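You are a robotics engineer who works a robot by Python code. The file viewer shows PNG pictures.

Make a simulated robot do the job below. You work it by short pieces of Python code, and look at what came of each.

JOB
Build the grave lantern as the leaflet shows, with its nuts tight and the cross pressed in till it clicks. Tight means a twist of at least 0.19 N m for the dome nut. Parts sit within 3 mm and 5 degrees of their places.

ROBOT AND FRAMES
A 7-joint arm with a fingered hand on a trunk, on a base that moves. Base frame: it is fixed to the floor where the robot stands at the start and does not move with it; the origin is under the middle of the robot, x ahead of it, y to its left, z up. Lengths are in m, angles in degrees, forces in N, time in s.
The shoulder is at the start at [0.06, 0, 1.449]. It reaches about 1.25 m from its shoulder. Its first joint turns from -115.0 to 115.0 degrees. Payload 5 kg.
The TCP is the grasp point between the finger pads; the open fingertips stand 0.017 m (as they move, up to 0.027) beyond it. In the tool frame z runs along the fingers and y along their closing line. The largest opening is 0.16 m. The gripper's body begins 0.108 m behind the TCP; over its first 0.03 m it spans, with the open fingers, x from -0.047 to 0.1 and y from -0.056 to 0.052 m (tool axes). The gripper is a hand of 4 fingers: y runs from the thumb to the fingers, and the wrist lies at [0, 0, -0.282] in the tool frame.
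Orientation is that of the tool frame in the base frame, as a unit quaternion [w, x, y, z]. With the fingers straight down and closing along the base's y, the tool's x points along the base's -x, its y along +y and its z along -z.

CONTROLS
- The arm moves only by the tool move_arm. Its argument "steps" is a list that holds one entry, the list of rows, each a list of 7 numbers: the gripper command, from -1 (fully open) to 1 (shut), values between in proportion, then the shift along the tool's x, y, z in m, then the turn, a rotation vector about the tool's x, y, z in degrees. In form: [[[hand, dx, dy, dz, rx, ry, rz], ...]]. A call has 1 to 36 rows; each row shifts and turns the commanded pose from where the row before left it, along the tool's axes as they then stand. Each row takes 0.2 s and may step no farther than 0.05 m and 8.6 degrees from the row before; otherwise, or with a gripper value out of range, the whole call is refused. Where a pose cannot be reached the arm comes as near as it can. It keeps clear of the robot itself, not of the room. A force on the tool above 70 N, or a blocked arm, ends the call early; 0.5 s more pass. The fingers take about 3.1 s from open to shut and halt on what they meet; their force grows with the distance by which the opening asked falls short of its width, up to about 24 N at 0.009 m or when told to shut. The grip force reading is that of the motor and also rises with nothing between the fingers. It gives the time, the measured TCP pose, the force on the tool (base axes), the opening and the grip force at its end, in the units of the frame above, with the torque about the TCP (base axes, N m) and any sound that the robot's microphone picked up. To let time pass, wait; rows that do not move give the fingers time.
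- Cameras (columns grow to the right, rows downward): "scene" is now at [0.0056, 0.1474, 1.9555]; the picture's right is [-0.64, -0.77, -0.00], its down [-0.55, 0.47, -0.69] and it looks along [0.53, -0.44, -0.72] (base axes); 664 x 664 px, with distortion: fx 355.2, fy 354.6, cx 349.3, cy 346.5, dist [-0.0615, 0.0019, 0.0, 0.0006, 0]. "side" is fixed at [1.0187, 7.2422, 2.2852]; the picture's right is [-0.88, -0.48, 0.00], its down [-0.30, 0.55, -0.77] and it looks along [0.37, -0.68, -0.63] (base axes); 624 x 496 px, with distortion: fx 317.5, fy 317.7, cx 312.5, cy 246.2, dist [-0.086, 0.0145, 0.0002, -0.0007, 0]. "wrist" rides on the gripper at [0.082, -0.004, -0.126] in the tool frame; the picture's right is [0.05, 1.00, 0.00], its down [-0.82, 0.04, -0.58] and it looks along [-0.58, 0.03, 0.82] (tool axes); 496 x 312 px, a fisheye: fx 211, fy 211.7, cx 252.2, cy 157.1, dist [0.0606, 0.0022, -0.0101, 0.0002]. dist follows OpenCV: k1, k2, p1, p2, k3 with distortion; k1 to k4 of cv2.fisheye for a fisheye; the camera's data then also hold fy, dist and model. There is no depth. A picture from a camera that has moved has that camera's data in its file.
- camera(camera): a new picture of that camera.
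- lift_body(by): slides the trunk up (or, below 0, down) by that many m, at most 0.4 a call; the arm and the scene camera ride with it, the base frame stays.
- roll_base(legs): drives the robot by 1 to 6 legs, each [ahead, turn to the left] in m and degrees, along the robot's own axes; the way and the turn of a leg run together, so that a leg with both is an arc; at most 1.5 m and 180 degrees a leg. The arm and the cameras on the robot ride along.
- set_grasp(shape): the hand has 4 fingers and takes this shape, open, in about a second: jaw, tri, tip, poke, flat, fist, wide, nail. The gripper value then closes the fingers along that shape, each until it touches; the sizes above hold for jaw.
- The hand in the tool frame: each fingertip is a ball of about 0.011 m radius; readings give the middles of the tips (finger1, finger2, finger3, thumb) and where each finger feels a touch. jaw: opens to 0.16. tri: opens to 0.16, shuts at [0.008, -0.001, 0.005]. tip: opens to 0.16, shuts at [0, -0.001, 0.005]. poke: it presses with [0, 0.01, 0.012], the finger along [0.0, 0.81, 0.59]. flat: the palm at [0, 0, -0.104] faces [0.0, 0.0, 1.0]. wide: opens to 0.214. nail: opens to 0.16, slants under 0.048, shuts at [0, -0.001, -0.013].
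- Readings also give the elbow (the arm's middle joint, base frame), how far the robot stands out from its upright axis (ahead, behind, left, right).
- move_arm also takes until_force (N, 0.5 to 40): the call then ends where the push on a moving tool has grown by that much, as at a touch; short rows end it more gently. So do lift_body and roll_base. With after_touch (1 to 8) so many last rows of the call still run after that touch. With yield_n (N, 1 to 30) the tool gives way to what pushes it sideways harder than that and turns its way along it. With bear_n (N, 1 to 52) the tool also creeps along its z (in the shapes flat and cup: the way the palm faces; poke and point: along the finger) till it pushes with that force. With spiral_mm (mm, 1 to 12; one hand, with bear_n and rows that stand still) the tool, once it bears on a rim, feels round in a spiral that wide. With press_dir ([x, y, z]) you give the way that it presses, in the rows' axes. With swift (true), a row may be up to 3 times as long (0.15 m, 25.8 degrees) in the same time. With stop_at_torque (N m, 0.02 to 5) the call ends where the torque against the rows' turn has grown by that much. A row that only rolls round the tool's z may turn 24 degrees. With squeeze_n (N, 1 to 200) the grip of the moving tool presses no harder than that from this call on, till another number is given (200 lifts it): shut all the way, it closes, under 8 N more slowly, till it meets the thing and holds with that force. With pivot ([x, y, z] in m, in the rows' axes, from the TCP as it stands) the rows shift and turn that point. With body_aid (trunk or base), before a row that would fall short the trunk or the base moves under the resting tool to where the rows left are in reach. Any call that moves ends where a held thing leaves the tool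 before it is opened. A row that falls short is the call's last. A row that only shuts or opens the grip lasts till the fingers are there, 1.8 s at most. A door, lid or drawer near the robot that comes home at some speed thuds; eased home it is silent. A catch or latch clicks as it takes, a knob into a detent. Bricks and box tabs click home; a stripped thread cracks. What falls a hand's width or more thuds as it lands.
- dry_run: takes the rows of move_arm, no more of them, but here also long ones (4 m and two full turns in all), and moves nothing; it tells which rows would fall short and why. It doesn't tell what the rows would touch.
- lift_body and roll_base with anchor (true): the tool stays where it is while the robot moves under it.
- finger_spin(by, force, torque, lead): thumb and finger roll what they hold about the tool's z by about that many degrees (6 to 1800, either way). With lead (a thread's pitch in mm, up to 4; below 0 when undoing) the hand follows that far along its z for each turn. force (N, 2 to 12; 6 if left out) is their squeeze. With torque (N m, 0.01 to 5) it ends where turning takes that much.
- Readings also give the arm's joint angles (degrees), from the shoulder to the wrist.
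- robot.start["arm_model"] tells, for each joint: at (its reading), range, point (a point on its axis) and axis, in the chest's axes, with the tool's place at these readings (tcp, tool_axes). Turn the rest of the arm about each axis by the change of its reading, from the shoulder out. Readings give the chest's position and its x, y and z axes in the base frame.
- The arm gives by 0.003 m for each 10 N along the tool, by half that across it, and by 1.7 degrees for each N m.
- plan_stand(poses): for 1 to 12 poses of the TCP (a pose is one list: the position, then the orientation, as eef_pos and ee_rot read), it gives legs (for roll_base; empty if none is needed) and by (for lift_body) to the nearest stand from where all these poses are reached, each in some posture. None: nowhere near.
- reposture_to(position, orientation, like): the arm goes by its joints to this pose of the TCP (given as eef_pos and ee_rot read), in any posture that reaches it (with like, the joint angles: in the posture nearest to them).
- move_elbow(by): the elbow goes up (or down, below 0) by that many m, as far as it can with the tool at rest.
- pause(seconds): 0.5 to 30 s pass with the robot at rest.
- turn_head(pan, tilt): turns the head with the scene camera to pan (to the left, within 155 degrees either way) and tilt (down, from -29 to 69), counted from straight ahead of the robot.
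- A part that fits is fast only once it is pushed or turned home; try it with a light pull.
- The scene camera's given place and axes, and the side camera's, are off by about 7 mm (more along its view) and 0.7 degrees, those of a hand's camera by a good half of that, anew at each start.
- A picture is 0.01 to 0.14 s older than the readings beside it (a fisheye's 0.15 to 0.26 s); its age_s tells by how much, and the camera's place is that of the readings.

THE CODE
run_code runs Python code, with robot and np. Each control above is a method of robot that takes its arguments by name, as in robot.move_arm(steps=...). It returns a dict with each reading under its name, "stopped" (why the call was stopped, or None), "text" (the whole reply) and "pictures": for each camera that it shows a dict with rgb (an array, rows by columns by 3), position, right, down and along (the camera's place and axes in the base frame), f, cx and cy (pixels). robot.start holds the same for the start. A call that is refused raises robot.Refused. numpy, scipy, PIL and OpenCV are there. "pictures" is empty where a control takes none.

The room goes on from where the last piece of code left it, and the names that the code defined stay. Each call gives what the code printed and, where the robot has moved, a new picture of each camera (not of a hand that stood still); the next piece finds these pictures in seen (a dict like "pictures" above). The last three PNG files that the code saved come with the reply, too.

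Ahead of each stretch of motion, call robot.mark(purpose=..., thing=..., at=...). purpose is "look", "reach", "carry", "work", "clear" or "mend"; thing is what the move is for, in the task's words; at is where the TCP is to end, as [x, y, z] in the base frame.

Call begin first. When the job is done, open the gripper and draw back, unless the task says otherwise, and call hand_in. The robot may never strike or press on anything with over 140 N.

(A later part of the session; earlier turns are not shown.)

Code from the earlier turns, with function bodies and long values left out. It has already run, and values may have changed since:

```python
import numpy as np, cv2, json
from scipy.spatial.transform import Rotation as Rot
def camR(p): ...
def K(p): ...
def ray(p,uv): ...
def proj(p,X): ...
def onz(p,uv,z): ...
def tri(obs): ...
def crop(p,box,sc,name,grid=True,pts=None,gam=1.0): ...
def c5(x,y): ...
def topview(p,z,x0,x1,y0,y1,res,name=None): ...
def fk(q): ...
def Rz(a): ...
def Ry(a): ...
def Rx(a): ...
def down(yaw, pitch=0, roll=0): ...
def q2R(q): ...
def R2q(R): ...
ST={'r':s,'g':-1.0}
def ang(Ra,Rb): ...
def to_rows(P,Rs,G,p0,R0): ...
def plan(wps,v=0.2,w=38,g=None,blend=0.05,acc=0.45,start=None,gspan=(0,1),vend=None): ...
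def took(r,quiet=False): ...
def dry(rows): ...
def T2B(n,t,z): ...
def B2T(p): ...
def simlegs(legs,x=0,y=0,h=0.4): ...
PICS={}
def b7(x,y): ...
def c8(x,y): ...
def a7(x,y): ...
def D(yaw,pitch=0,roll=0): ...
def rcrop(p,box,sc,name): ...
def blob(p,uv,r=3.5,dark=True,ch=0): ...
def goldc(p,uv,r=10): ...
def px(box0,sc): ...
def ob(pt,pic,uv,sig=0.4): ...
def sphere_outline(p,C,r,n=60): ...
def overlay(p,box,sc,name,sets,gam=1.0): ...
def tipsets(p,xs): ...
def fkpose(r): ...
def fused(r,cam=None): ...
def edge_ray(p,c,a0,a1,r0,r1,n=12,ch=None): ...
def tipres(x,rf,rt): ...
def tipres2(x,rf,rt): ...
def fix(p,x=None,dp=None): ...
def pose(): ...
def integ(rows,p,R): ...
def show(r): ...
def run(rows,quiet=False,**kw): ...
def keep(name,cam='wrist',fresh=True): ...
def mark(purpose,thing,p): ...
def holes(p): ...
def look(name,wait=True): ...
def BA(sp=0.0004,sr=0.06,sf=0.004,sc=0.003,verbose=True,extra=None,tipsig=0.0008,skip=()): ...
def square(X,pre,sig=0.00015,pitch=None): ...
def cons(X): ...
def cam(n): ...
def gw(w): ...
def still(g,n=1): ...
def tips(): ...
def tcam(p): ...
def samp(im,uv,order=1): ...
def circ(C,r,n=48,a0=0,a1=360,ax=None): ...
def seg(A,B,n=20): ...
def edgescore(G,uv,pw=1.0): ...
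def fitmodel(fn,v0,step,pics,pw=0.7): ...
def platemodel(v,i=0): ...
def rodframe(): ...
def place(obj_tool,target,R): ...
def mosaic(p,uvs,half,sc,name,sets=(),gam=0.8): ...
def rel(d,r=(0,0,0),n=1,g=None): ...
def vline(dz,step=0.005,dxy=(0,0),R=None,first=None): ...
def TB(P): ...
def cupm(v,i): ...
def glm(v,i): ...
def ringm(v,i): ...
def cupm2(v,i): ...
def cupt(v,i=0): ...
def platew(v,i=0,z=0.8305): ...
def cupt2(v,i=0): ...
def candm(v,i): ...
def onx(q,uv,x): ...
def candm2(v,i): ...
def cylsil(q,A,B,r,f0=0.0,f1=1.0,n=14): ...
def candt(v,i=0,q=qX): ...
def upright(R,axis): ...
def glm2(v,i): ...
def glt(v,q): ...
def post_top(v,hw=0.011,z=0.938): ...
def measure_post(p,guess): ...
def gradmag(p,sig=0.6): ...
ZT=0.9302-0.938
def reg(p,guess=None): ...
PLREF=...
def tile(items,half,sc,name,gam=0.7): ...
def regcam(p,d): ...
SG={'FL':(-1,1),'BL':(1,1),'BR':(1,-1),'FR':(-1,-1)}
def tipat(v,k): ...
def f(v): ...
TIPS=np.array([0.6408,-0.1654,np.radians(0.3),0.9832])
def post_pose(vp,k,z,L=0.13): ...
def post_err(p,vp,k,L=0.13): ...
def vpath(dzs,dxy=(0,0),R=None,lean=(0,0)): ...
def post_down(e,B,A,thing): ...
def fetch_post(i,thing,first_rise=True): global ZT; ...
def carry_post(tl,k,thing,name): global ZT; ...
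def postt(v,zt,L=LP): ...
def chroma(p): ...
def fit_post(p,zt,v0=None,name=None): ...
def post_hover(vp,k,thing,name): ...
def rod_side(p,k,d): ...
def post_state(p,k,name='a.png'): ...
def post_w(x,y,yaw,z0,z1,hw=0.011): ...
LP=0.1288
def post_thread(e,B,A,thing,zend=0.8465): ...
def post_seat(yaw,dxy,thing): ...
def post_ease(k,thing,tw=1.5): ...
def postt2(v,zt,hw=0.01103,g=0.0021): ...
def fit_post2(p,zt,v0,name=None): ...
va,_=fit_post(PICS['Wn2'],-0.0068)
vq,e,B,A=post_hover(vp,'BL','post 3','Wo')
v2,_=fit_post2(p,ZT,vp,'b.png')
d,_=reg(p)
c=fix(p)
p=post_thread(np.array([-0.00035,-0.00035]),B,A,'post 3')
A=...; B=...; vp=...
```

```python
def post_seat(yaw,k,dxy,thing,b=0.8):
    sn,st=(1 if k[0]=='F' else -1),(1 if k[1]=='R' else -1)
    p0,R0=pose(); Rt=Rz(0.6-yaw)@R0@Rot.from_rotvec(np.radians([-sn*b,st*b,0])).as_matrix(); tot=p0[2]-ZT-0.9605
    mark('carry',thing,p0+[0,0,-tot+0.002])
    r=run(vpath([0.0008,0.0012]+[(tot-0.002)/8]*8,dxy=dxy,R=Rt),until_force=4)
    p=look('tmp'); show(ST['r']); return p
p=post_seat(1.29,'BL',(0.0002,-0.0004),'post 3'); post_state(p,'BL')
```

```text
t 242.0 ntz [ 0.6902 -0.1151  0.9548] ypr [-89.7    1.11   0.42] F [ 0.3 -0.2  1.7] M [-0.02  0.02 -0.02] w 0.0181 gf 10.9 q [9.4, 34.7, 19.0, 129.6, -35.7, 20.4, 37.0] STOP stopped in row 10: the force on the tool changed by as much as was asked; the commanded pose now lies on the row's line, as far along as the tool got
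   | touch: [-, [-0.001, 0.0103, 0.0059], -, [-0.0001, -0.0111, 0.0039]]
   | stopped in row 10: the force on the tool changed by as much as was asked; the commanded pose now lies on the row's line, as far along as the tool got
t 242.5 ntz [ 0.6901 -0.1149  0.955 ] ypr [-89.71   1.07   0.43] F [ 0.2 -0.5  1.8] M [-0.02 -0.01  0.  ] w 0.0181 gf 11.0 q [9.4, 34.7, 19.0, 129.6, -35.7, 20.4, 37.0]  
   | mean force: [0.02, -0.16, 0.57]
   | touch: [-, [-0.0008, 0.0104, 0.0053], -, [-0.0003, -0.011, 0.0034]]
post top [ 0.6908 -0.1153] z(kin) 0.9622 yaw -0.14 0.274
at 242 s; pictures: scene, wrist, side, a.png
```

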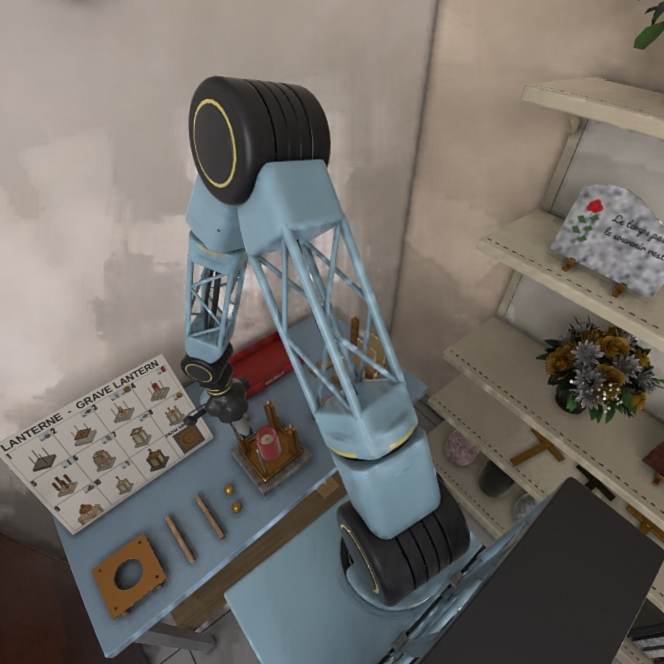

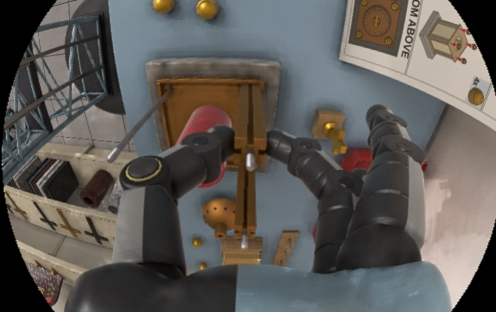

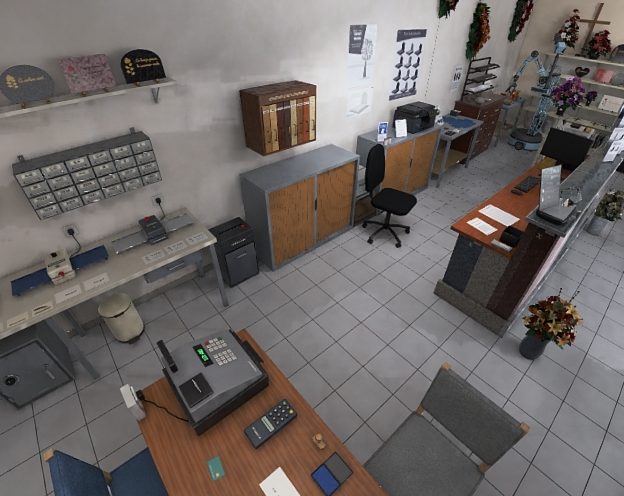

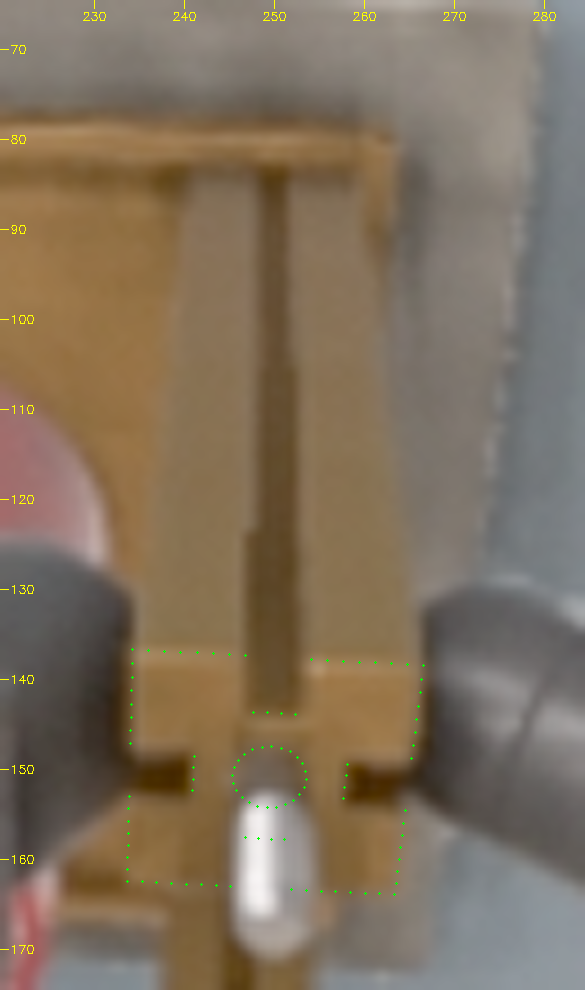

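```python
PICS['S3']=PICS['tmp']
p0,R0=pose(); mark('clear','post 3',p0)
run(still(gw(0.042)))
tl=fetch_post(3,'post 4')
```

```text
t 244.2 ntz [ 0.6901 -0.115   0.9549] ypr [-89.7    1.09   0.43] F [0.2 0.6 1. ] M [0.02 0.03 0.01] w 0.0419 gf 0.1 q [9.4, 34.7, 19.0, 129.6, -35.7, 20.4, 37.0]  
   | mean force: [-0.06, -0.09, 0.42]
t 248.8 ntz [ 0.8073 -0.6527  0.9666] ypr [-89.61   0.03  -0.13] F [-0.  -0.3  0.4] M [0.01 0.   0.01] w 0.0419 gf 0.0 q [52.7, 56.3, 26.0, 80.1, -28.4, 50.3, -21.9]  
post [ 0.8076 -0.655   0.938 ] [ 0.8076 -0.6546] 0.21 0.323
t 250.5 ntz [ 0.8084 -0.6551  0.9295] ypr [-89.67  -0.1    0.09] F [-0.1  0.3  0. ] M [ 0.01  0.03 -0.01] w 0.0419 gf 0.1 q [53.1, 59.6, 26.3, 79.2, -30.3, 48.3, -21.2]  
post [ 0.8076 -0.6545  0.938 ] [ 0.8077 -0.6542] 0.23 0.315
tool [ 0.0012 -0.0007 -0.0086]
at 251 s; pictures: scene, wrist, side
```

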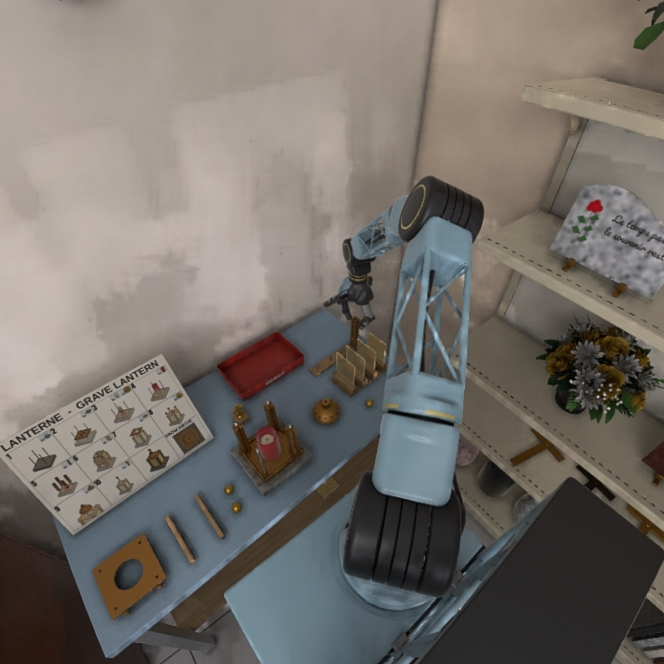

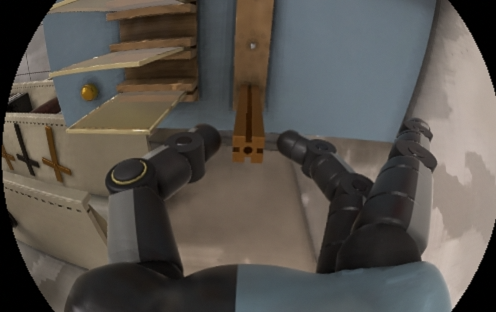

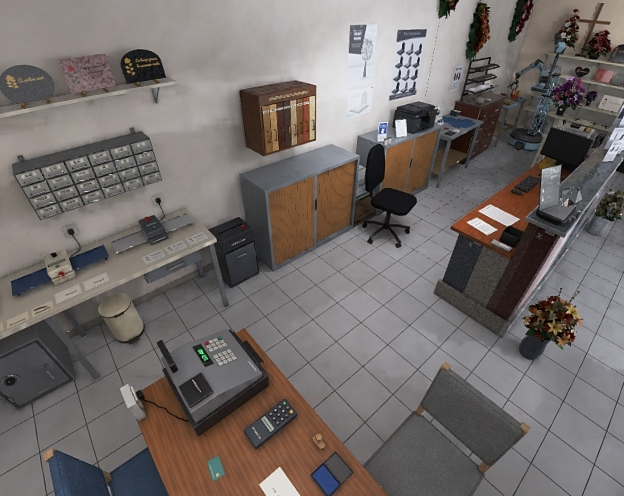

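```python
PICS['P4']=PICS['tmp']
vp,sc=carry_post(tl,'FL','post 4','Wp')
e,B,A=post_err(PICS['Wp'],vp,'FL',LP); v2,_=fit_post2(PICS['Wp'],ZT,vp,'b.png')
```

```text
t 252.8 ntz [ 0.8084 -0.6545  0.9289] ypr [-89.62  -0.23   0.24] F [ 0.4 -0.3  0.2] M [-0.01  0.02  0.01] w 0.0198 gf 11.3 q [53.0, 59.6, 26.2, 79.3, -30.3, 48.1, -21.1]  
   | touch: [-, [0.001, 0.0114, 0.0056], -, [0.0, -0.0115, 0.0041]]
t 258.0 ntz [ 0.5943 -0.1141  1.1239] ypr [-89.98   0.11  -0.3 ] F [-0.2 -0.5 -1.1] M [-0.04 -0.    0.01] w 0.0194 gf 10.7 q [37.3, 9.2, 47.5, 139.2, -11.8, 35.5, 16.4]  
   | touch: [-, [0.0003, 0.011, 0.0055], -, [0.0009, -0.0117, 0.0046]]
post in hand: top [-0.18  0.23] bottom [-0.22 -1.39] yaw 0.73 hw 11.1 sc 0.311
reg [-0.3   0.66] 0.2 bottom [ 0.5921 -0.1148  1.0038] err mm [-1.87 -0.15] lean mm [2.37 0.08]
post2 in hand: top [-0.58  0.38] bottom [ 1.7  -2.22] yaw 0.45 sc 0.427
at 259 s; pictures: scene, wrist, side, a.png, b.png
```

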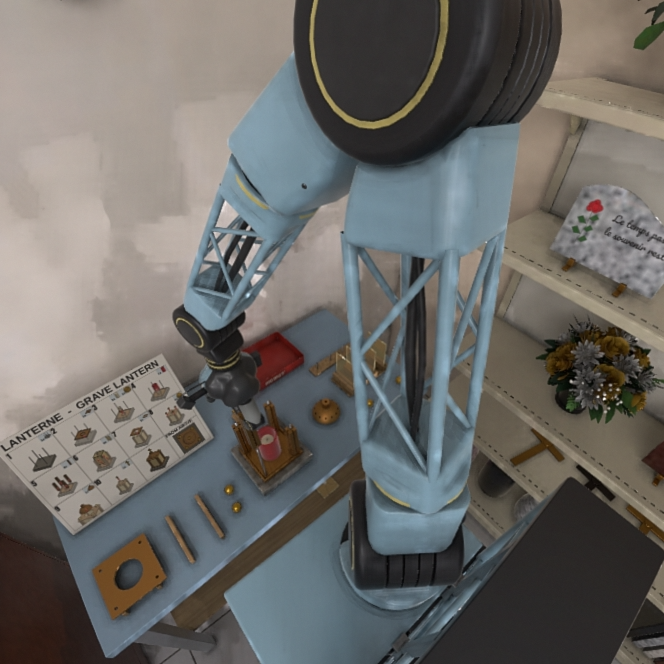

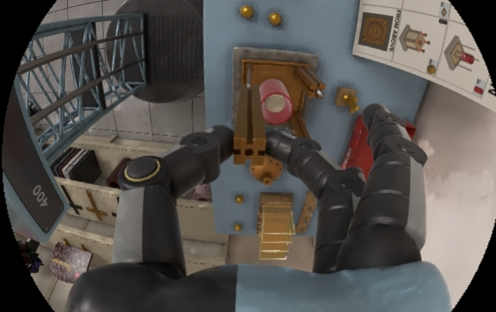

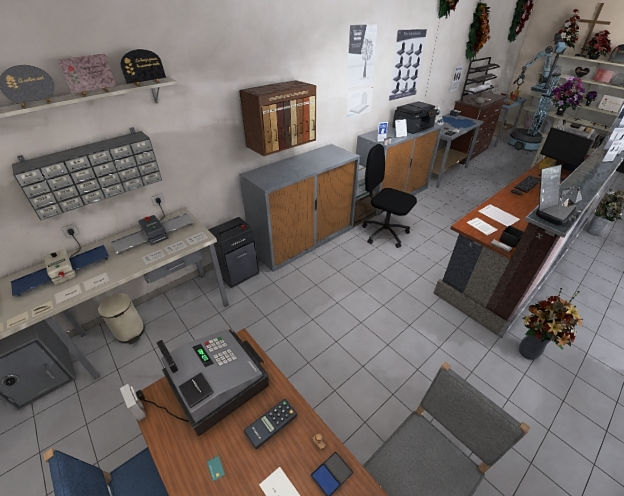

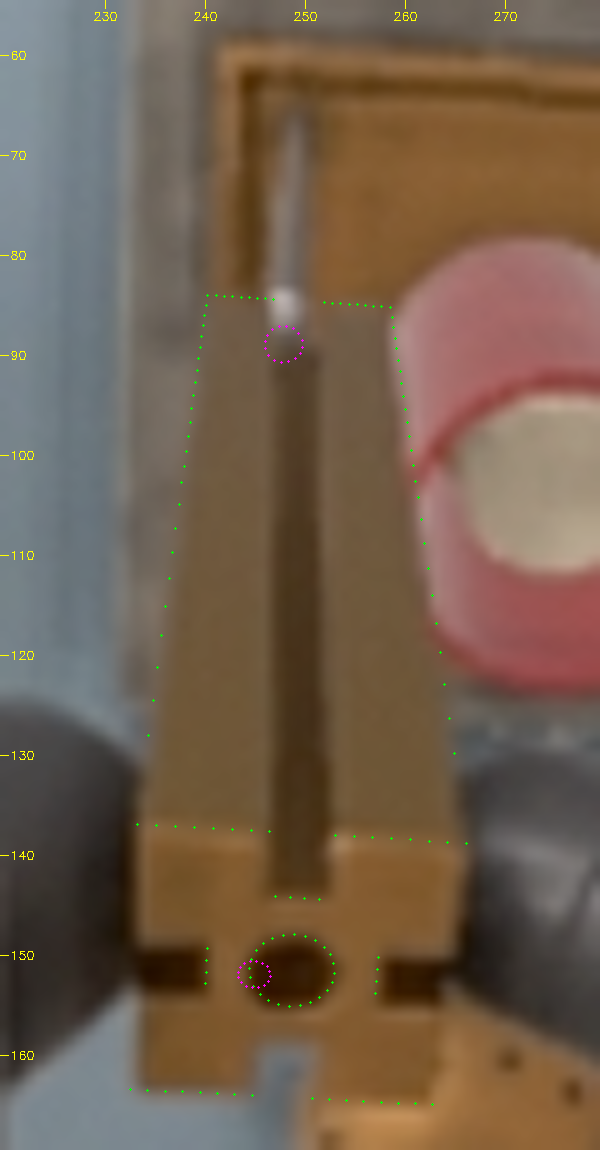

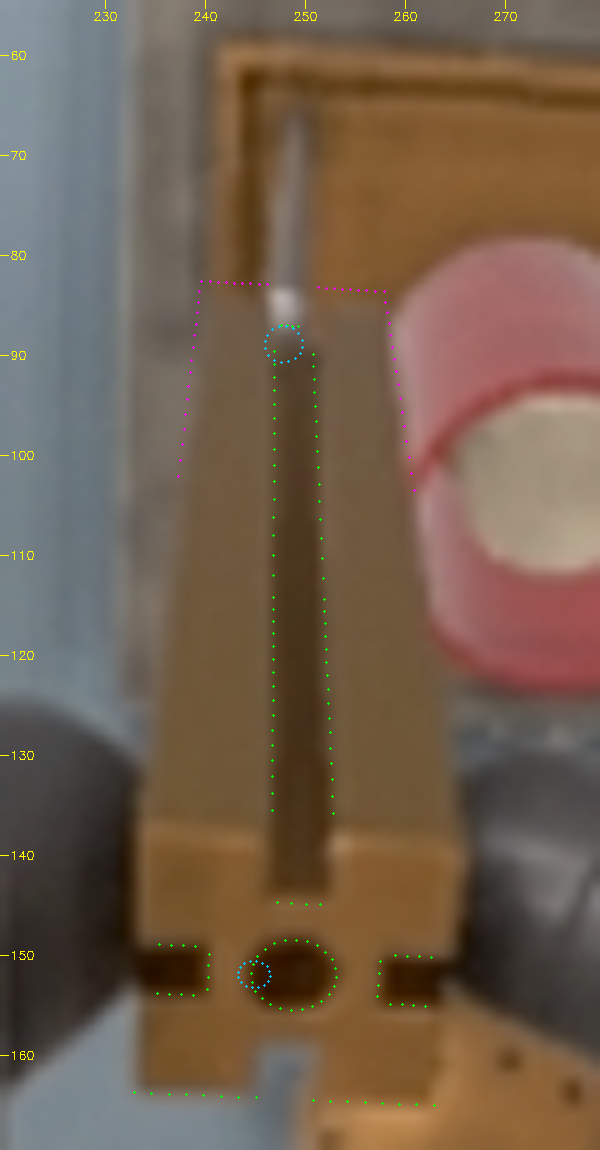

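```python
vp=np.array([-0.0004,0.0003,-0.0006,-0.0018,0.008,0.01103])
vq,e,B,A=post_hover(vp,'FL','post 4','Wp')
p=PICS['Wp2']; v2,_=fit_post2(p,ZT,vp,'b.png'); post_err(p,v2,'FL',LP); post_err(p,vp,'FL',LP); d,_=reg(p); rod_side(p,'FL',d); c=fix(p)
overlay(p,(225,40,345,150),8,'c.png',[np.vstack([proj(c,l) for l in platew([PLREF[0]+d[0],PLREF[1]+d[1],PLREF[2],PLREF[3]])[2:]]),np.vstack([proj(c,circ(TB(tipat(TIPS,k)+[d[0],d[1],0]),.0018,16)) for k in SG])],gam=0.8)
```

```text
t 259.9 ntz [ 0.5902 -0.1146  1.1064] ypr [-88.9   -0.21   0.86] F [ 0.2 -0.5 -1. ] M [-0.    0.01 -0.02] w 0.0194 gf 11.0 q [36.4, 10.7, 46.4, 141.2, -14.3, 31.3, 17.4]  
   | touch: [-, [-0.0002, 0.011, 0.005], -, [0.0, -0.0113, 0.004]]
post in hand: top [-0.15  0.29] bottom [-1.6  -2.59] yaw 1.98 hw 11.39 sc 0.336
reg [-0.43  0.79] 0.2 bottom [ 0.5896 -0.1153  0.986 ] err mm [0.49 0.47] lean mm [0.88 0.65]
post2 in hand: top [-0.54  0.39] bottom [-2.08 -1.89] yaw 0.36 sc 0.423
reg [-0.43  0.79] 0.2 bottom [ 0.5903 -0.1158  0.986 ] err mm [-0.22  0.94] lean mm [0.27 0.74]
reg [-0.43  0.79] 0.2 bottom [ 0.5904 -0.1143  0.986 ] err mm [-0.28 -0.55] lean mm [ 0.12 -0.61]
rod side offset mm [0.41 2.48] 0.255
at 260 s; pictures: scene, wrist, side, a.png, b.png, c.png
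```

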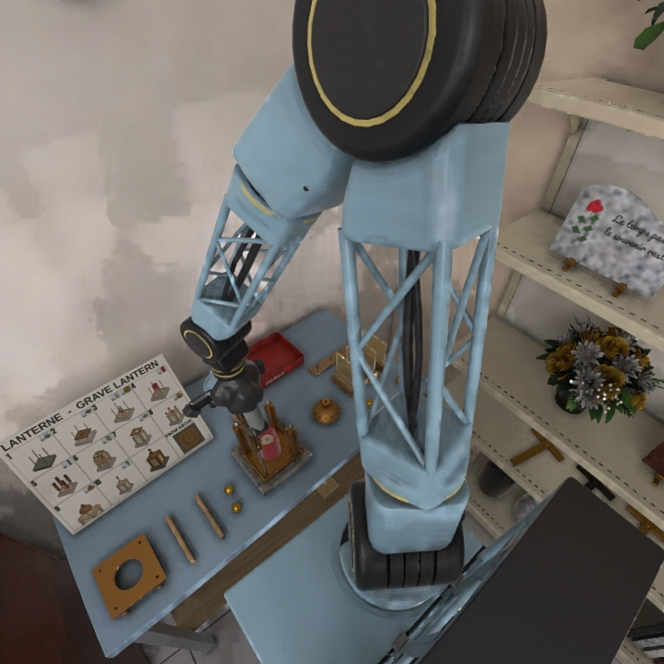

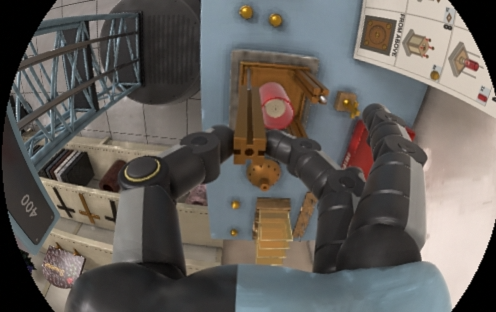

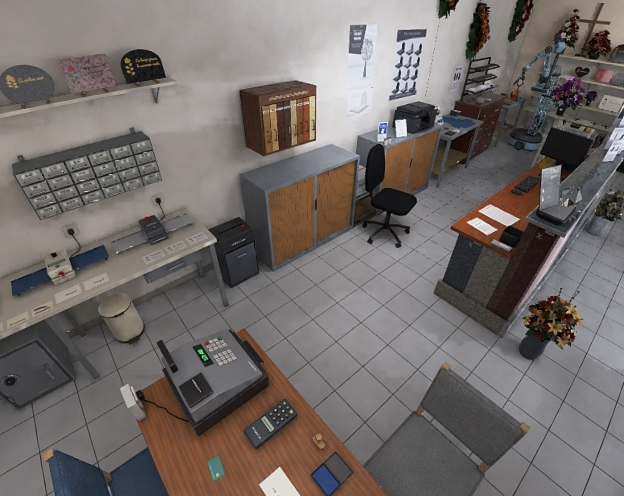

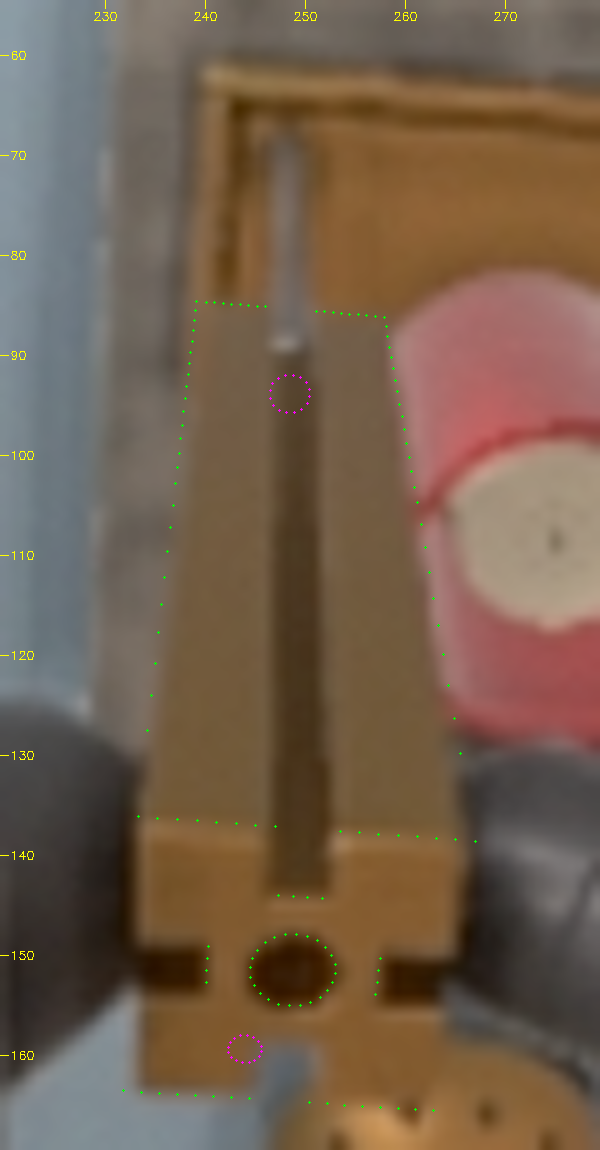

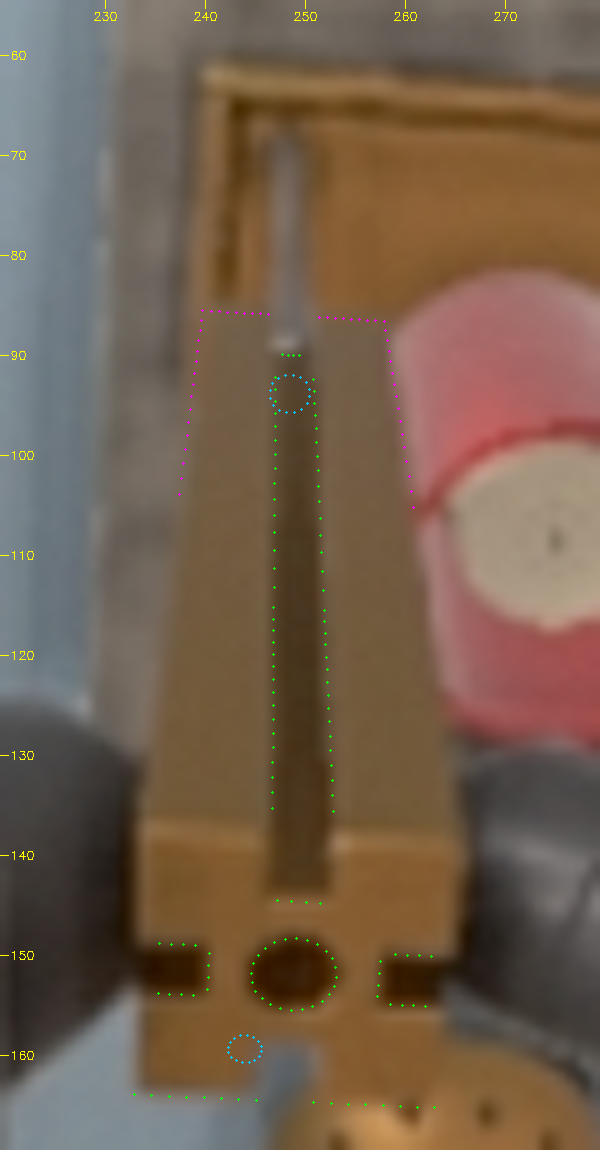

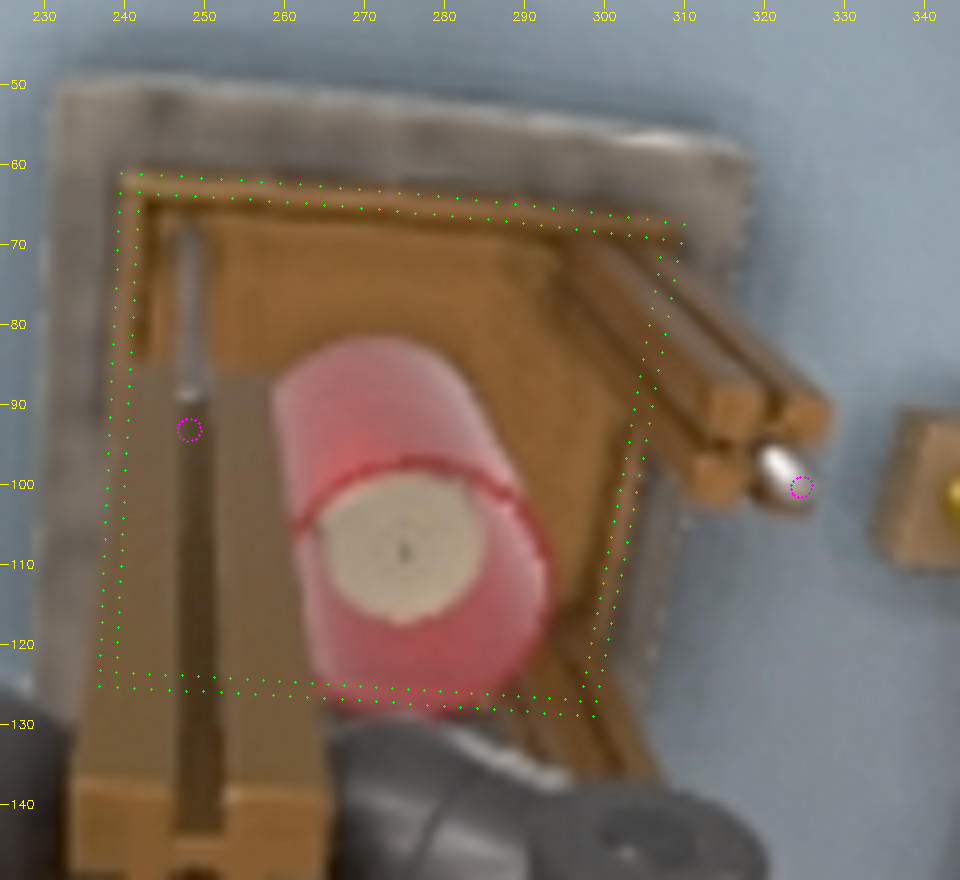

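```python
vp=v2; e,B,A=post_err(p,vp,'FL',LP)
p=post_thread(np.array([0.0,0.0]),B,A,'post 4')
if p['tp'][2]<1.0: yw=post_state(p,'FL')
else: vp,sc=fit_post2(p,ZT,vp,'a.png'); e,B,A=post_err(p,vp,'FL',LP)
```

```text
reg [-0.43  0.79] 0.2 bottom [ 0.5903 -0.1158  0.986 ] err mm [-0.22  0.94] lean mm [0.27 0.74]
t 267.8 ntz [ 0.5902 -0.1146  0.9812] ypr [-88.82  -0.03   1.22] F [ 1.1 -3.2 -0.8] M [-0.01 -0.01  0.06] w 0.0178 gf 10.9 q [12.1, 26.4, 21.4, 143.8, -43.3, 13.8, 45.3] STOP stopped in row 34: the force on the tool changed by as much as was asked; the commanded pose now lies on the row's line, as far along as the tool got
   | touch: [-, [0.0, 0.0112, 0.0062], -, [0.0009, -0.0113, 0.0037]]
   | stopped in row 34: the force on the tool changed by as much as was asked; the commanded pose now lies on the row's line, as far along as the tool got
t 268.3 ntz [ 0.5901 -0.1146  0.9815] ypr [-88.75  -0.02   1.29] F [ 1.6 -2.  -0.7] M [-0.01 -0.    0.02] w 0.0178 gf 11.0 q [12.1, 26.4, 21.4, 143.8, -43.3, 13.7, 45.3]  
   | mean force: [1.1, -2.69, -0.49]
   | touch: [-, [0.0, 0.011, 0.0067], -, [-0.0014, -0.011, 0.0048]]
post top [ 0.5908 -0.1149] z(kin) 0.9901 yaw 2.01 0.323
at 268 s; pictures: scene, wrist, side, a.png
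```

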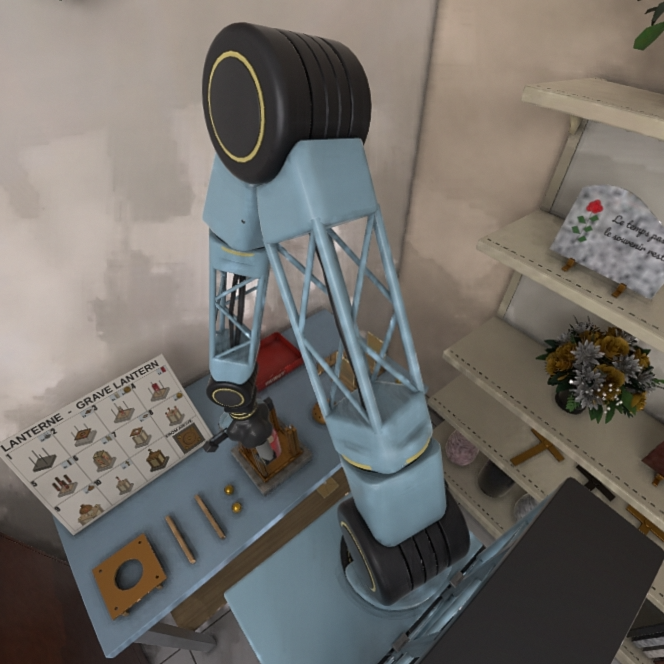

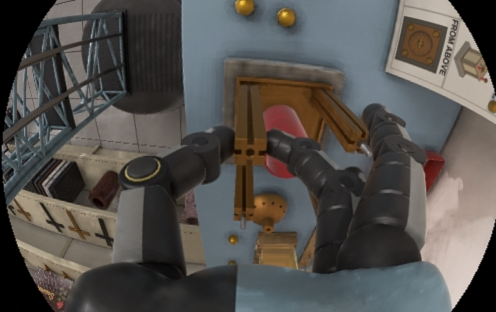

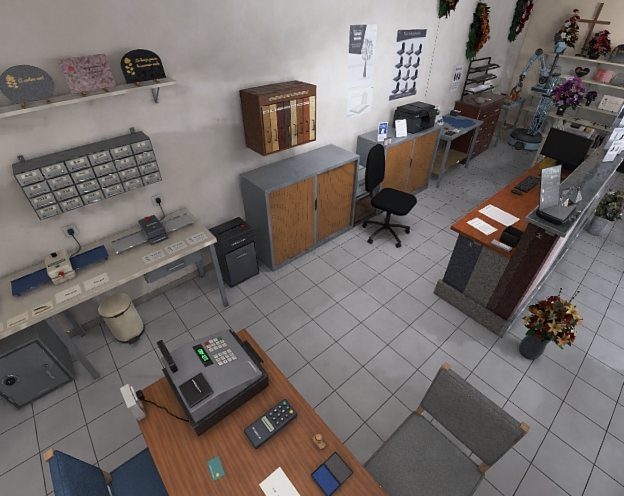

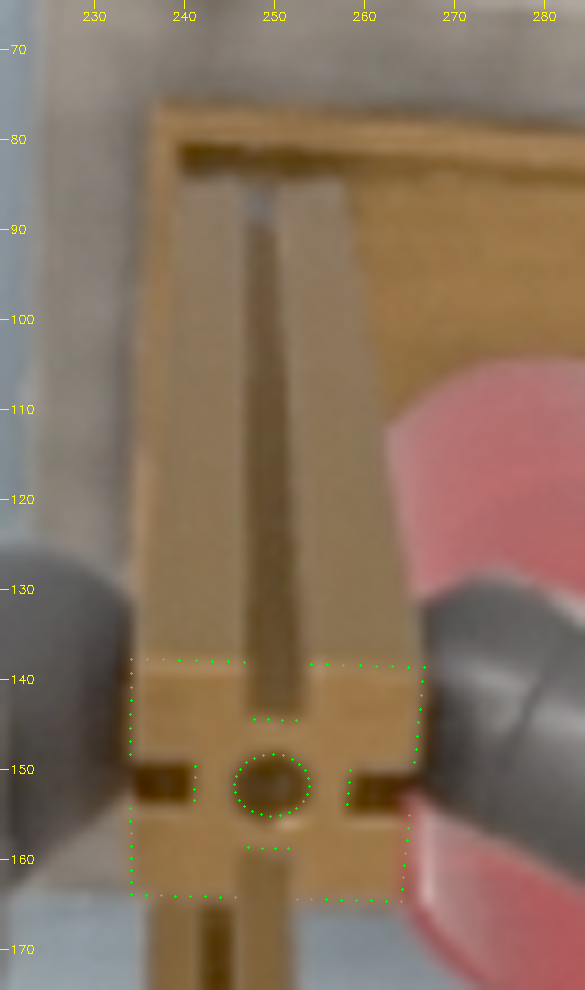

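```python
k='FL'; sn,st=1,-1; b=0.7
p0,R0=pose(); Rt=Rz(0.5-2.0)@R0@Rot.from_rotvec(np.radians([-sn*b,st*b,0])).as_matrix(); tot=p0[2]-ZT-0.9605
mark('carry','post 4',p0+[0,0,-tot+0.002])
r=run(vpath([0.002,0.003,0.004,0.004,0.003]+[(tot-0.016)/8]*8,dxy=(0.0009,-0.0013),R=Rt),until_force=6)
p=look('tmp'); show(ST['r']); post_state(p,'FL')
```

```text
t 271.5 ntz [ 0.5905 -0.1154  0.9549] ypr [-90.09   0.48   1.86] F [ 0.1 -0.8  1.4] M [-0.01 -0.03 -0.02] w 0.0178 gf 10.9 q [2.5, 29.3, 11.2, 143.9, -47.8, 8.1, 51.7] STOP stopped in row 13: the force on the tool changed by as much as was asked; the commanded pose now lies on the row's line, as far along as the tool got
   | touch: [-, [-0.0001, 0.0112, 0.0057], -, [0.0, -0.0116, 0.0039]]
   | stopped in row 13: the force on the tool changed by as much as was asked; the commanded pose now lies on the row's line, as far along as the tool got
t 272.0 ntz [ 0.5903 -0.1157  0.9551] ypr [-90.13   0.41   1.81] F [ 0.5 -0.2  1.4] M [-0.02 -0.02 -0.01] w 0.018 gf 11.3 q [2.6, 29.3, 11.2, 143.9, -47.8, 8.2, 51.7]  
   | mean force: [0.07, -0.01, 0.87]
   | touch: [-, [0.0005, 0.0111, 0.0059], -, [-0.0002, -0.0104, 0.0041]]
post top [ 0.5908 -0.116 ] z(kin) 0.9637 yaw -0.56 0.287
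at 272 s; pictures: scene, wrist, side, a.png
```

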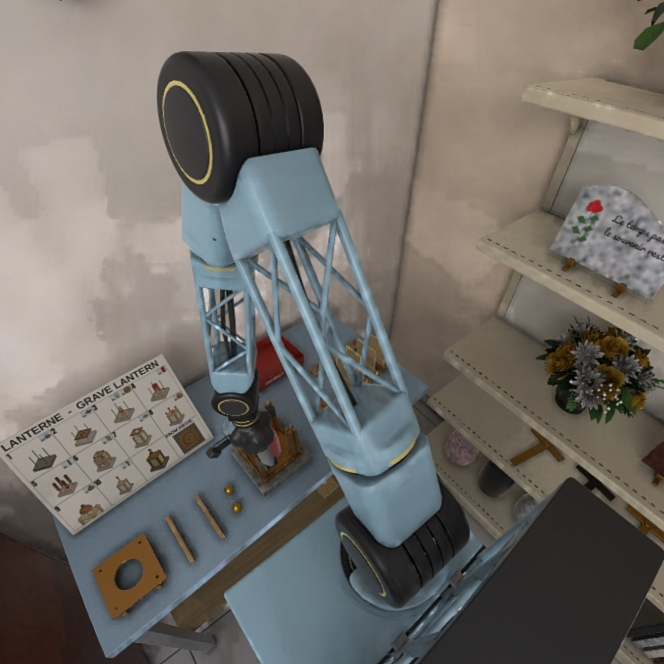

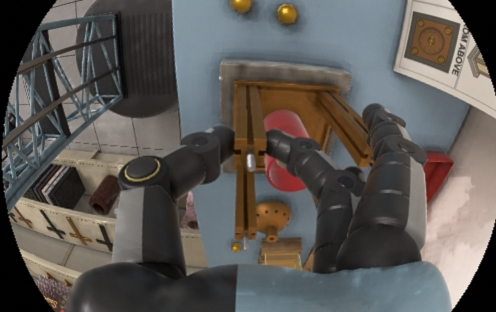

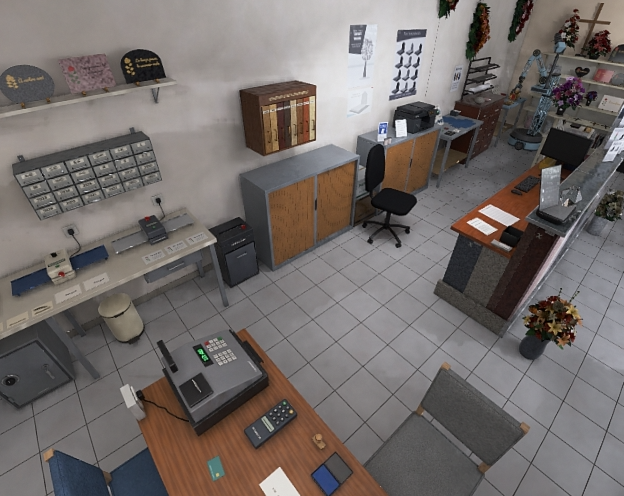

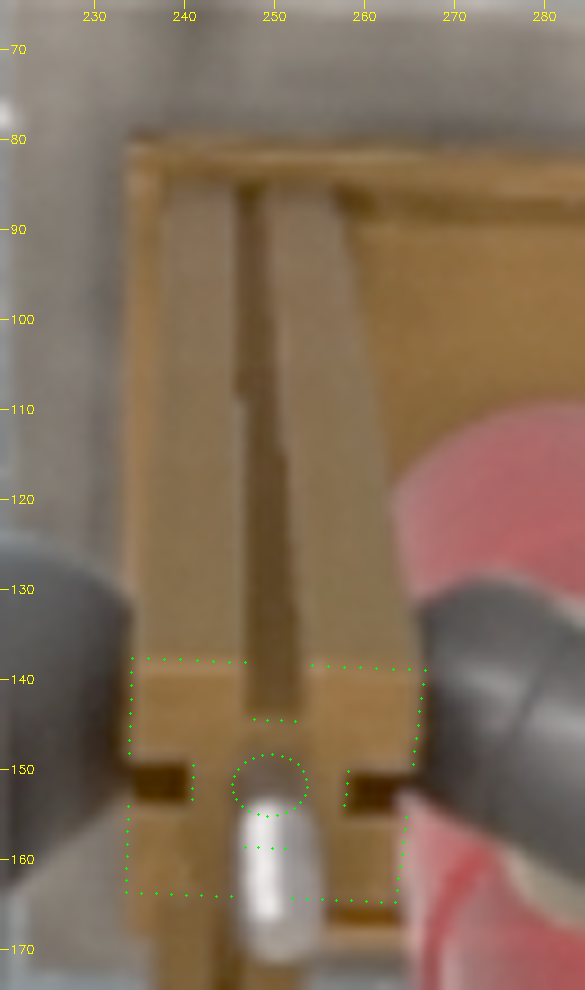

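```python
PICS['S4']=PICS['tmp']
print(ST['r']['fingertips'])
for j in robot.start['arm_model']['joints'] if 'joints' in robot.start['arm_model'] else []: print(j)
print([k for k in robot.start['arm_model']])
print([l for l in ST['r']['text'].split('\n') if l.startswith('joints allow')])
p=PICS['S4']; q=tcam(p)
def onx(q,uv,x):
    d=ray(q,[uv])[0]; s=(x-q['position'][0])/d[0]; return q['position']+s*d
crop(p,(100,90,450,290),4,'a.png',gam=0.6)
crop(PICS['P3'],(30,0,240,200),5,'b.png',gam=0.8); crop(PICS['P4'],(30,0,240,160),5,'c.png',gam=0.8)
```

```text
[[0.0296, 0.0948, 0.004], [-0.0006, 0.0195, 0.0059], [-0.0299, 0.0945, 0.0047], [0.0006, -0.0223, 0.0027]]
['at', 'range', 'point', 'axis', 'slides', 'tcp', 'tool_axes']
[]
at 272 s; pictures: a.png, b.png, c.png
```

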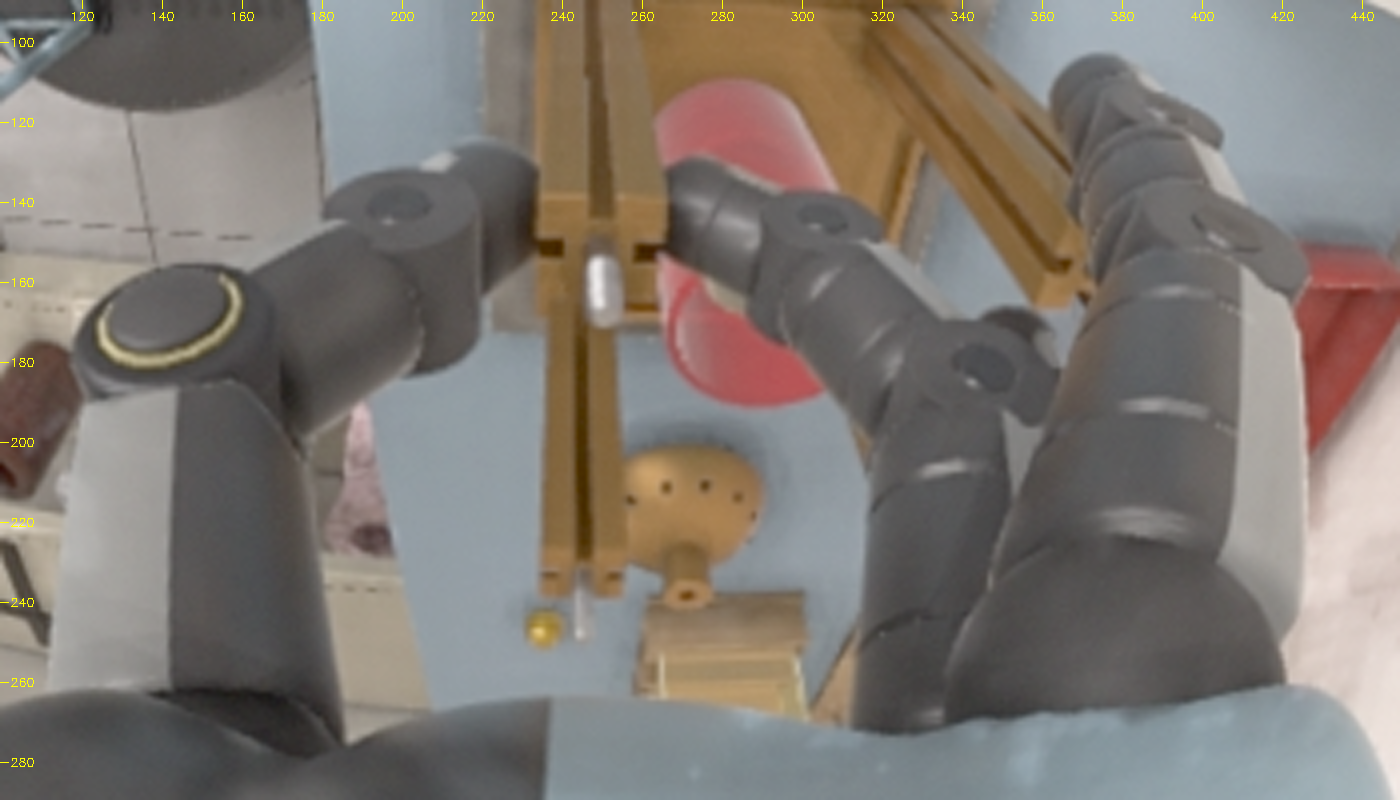

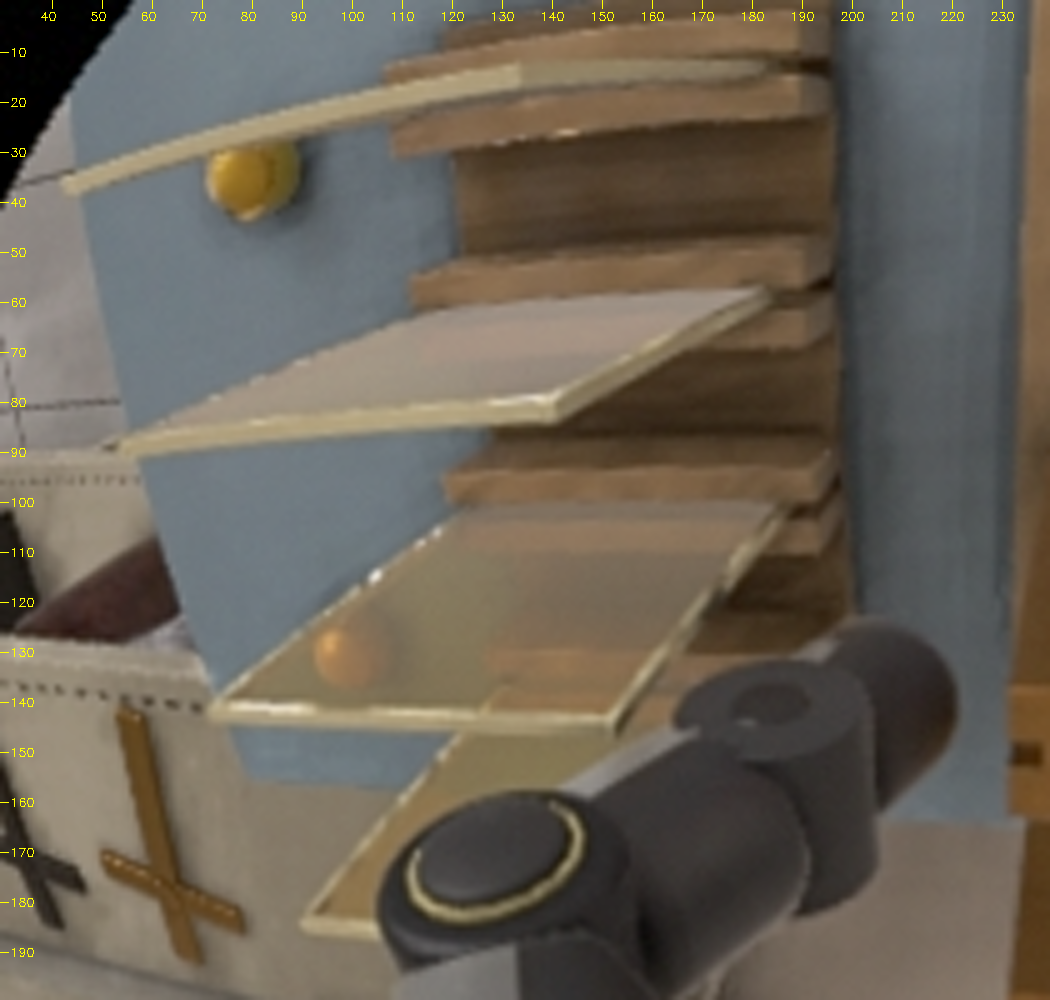

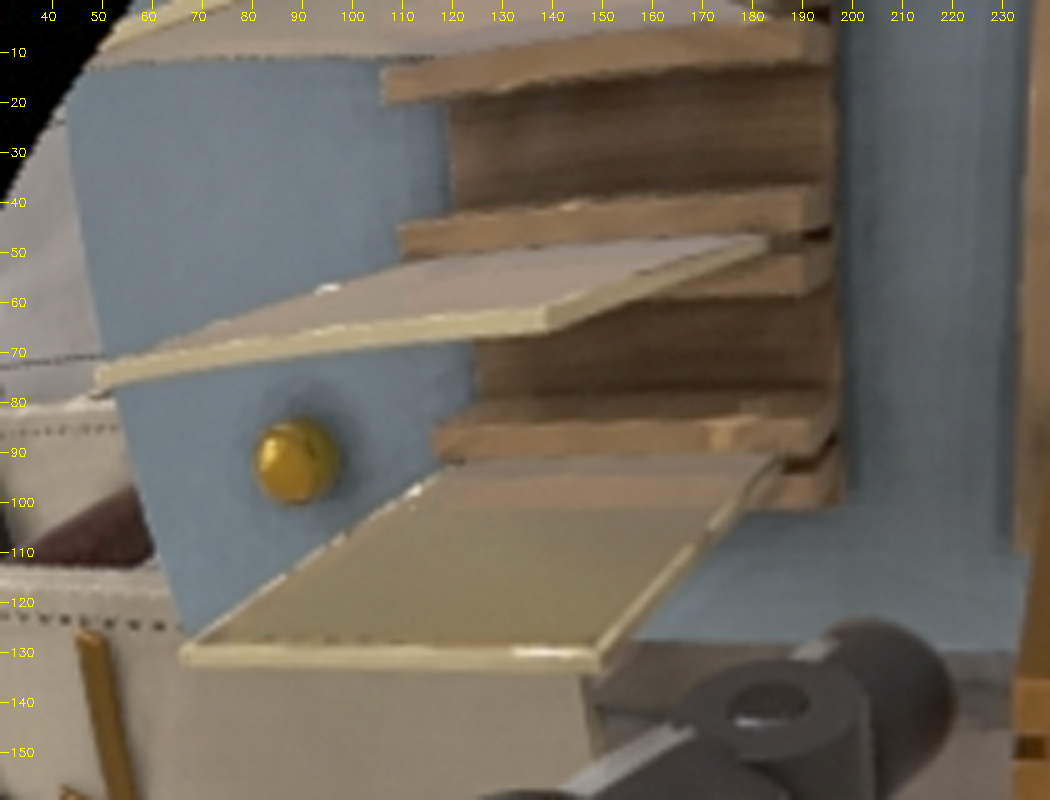

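```python
am=robot.start['arm_model']; print(am['range'])
for nm,uv,x in[('thIP',(199,140),.013),('thMCP',(142,166),.018),('f2DIP',(305,143),.011),('f2PIP',(345,182),.012),('f1DIP',(391,115),.041),('f1PIP',(406,147),.042)]:
    print(nm,onx(q,uv,x).round(4))
c3,c4=fix(PICS['P3']),fix(PICS['P4'])
for a,b in[((71.5,141.8),(48.8,75.3)),((152.5,145),(139.5,63.3)),((90.5,184.3),(65.8,130.5))]:
    X,res=tri([(c3,a),(c4,b)]); print(B2T(X),res)
for c,uvs in[(c3,[(42.5,36.8),(133.8,14.3),(54,89.5),(140.5,81.2),(71.5,141.8),(152.5,145),(90.5,184.3)]),(c4,[(48.8,75.3),(139.5,63.3),(65.8,130.5),(149.5,132)])]:
    print([B2T(onz(c,[uv],0.9325)[0]).round(4).tolist() for uv in uvs])
print(B2T(c3['position']),B2T(c4['position']))
```

```text
[[-112.0, 112.0], [-18.0, 155.0], [-147.0, 147.0], [2.0, 147.0], [-164.0, 164.0], [-115.0, 115.0], [-172.0, 172.0]]
thIP [ 0.013 -0.032 -0.018]
thMCP [ 0.018  -0.0544 -0.0536]
f2DIP [ 0.011   0.038  -0.0114]
f2PIP [ 0.012   0.0524 -0.0514]
f1DIP [ 0.041   0.0909 -0.0183]
f1PIP [ 0.042   0.072  -0.0606]
[ 0.6493 -0.5975  0.9324] [array([-0.2,  0.1]), array([ 0.2, -0.1])]
[ 0.7355 -0.5968  0.9329] [array([ 0.3, -0.1]), array([-0.4,  0. ])]
[ 0.6531 -0.6454  0.935 ] [array([-0.1,  0.1]), array([ 0.2, -0.1])]
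[[0.649, -0.5043, 0.9325], [0.7348, -0.5038, 0.9325], [0.6496, -0.5479, 0.9325], [0.7347, -0.5471, 0.9325], [0.6498, -0.5973, 0.9325], [0.735, -0.5971, 0.9325], [0.6503, -0.6479, 0.9325]]
[[0.6492, -0.5975, 0.9325], [0.7356, -0.5968, 0.9325], [0.6498, -0.6469, 0.9325], [0.7349, -0.6468, 0.9325]]
[ 0.8066 -0.5119  1.063 ] [ 0.8048 -0.574   1.0617]
at 272 s; pictures: none, as the robot has not moved
```

```python
PANES=[-0.6470,-0.5972,-0.5475,-0.504]; PN=0.6923
SIDE={'R':('FR','BR',180),'B':('BR','BL',270),'L':('BL','FL',360),'F':('FL','FR',450),'F2':('FL','FR',90)}
def sidec(s): a,b,y=SIDE[s]; return (tipat(TIPS,a)+tipat(TIPS,b))/2
def dry(wps):
    p0,R0=pose(); rows=to_rows([w[0] for w in wps],[w[1] for w in wps],[0]*len(wps),p0,R0)
    r=robot.dry_run(steps=[rows]); return r
p0,R0=pose()
for s in SIDE:
    c=sidec(s); y=SIDE[s][2]
    w=[(p0+[0,0,0.07],R0),(T2B(PN,-0.6,1.0),D(180)),(T2B(PN,-0.6,0.927),D(180)),(T2B(PN,-0.6,1.11),D(180))]
    for f in (0.25,0.5,0.75,1): w.append((T2B(PN+(c[0]-PN)*f,-0.6+(c[1]+0.6)*f,1.125),D(180+(y-180)*f)))
    w+=[(T2B(c[0],c[1],1.09),D(y)),(T2B(c[0],c[1],1.02),D(y)),(T2B(c[0],c[1],0.953),D(y))]
    r=dry(w); print(s,r['text'][:700]); print()
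```

```text
R every row is in reach
fingertips at the last pose, as now bent (base frame): [[0.545, -0.498, 0.949], [0.54, -0.417, 0.947], [0.488, -0.481, 0.949], [0.552, -0.379, 0.949]]

B every row is in reach
fingertips at the last pose, as now bent (base frame): [[0.707, -0.367, 0.948], [0.626, -0.373, 0.946], [0.69, -0.424, 0.948], [0.588, -0.36, 0.949]]

L every row is in reach
fingertips at the last pose, as now bent (base frame): [[0.576, -0.206, 0.948], [0.582, -0.286, 0.946], [0.633, -0.223, 0.948], [0.569, -0.324, 0.949]]

F every row is in reach
fingertips at the last pose, as now bent (base frame): [[0.414, -0.337, 0.949], [0.495, -0.331, 0.946], [0.432, -0.279, 0.948], [0.533, -0.343, 0.949]]

F2 every row is in reach
fingertips at the last pose, as now bent (base frame): [[0.414, -0.337, 0.949], [0.495, -0.331, 0.946], [0.432, -0.279, 0.948], [0.533, -0.343, 0.949]]
at 272 s; pictures: scene, wrist, side
```

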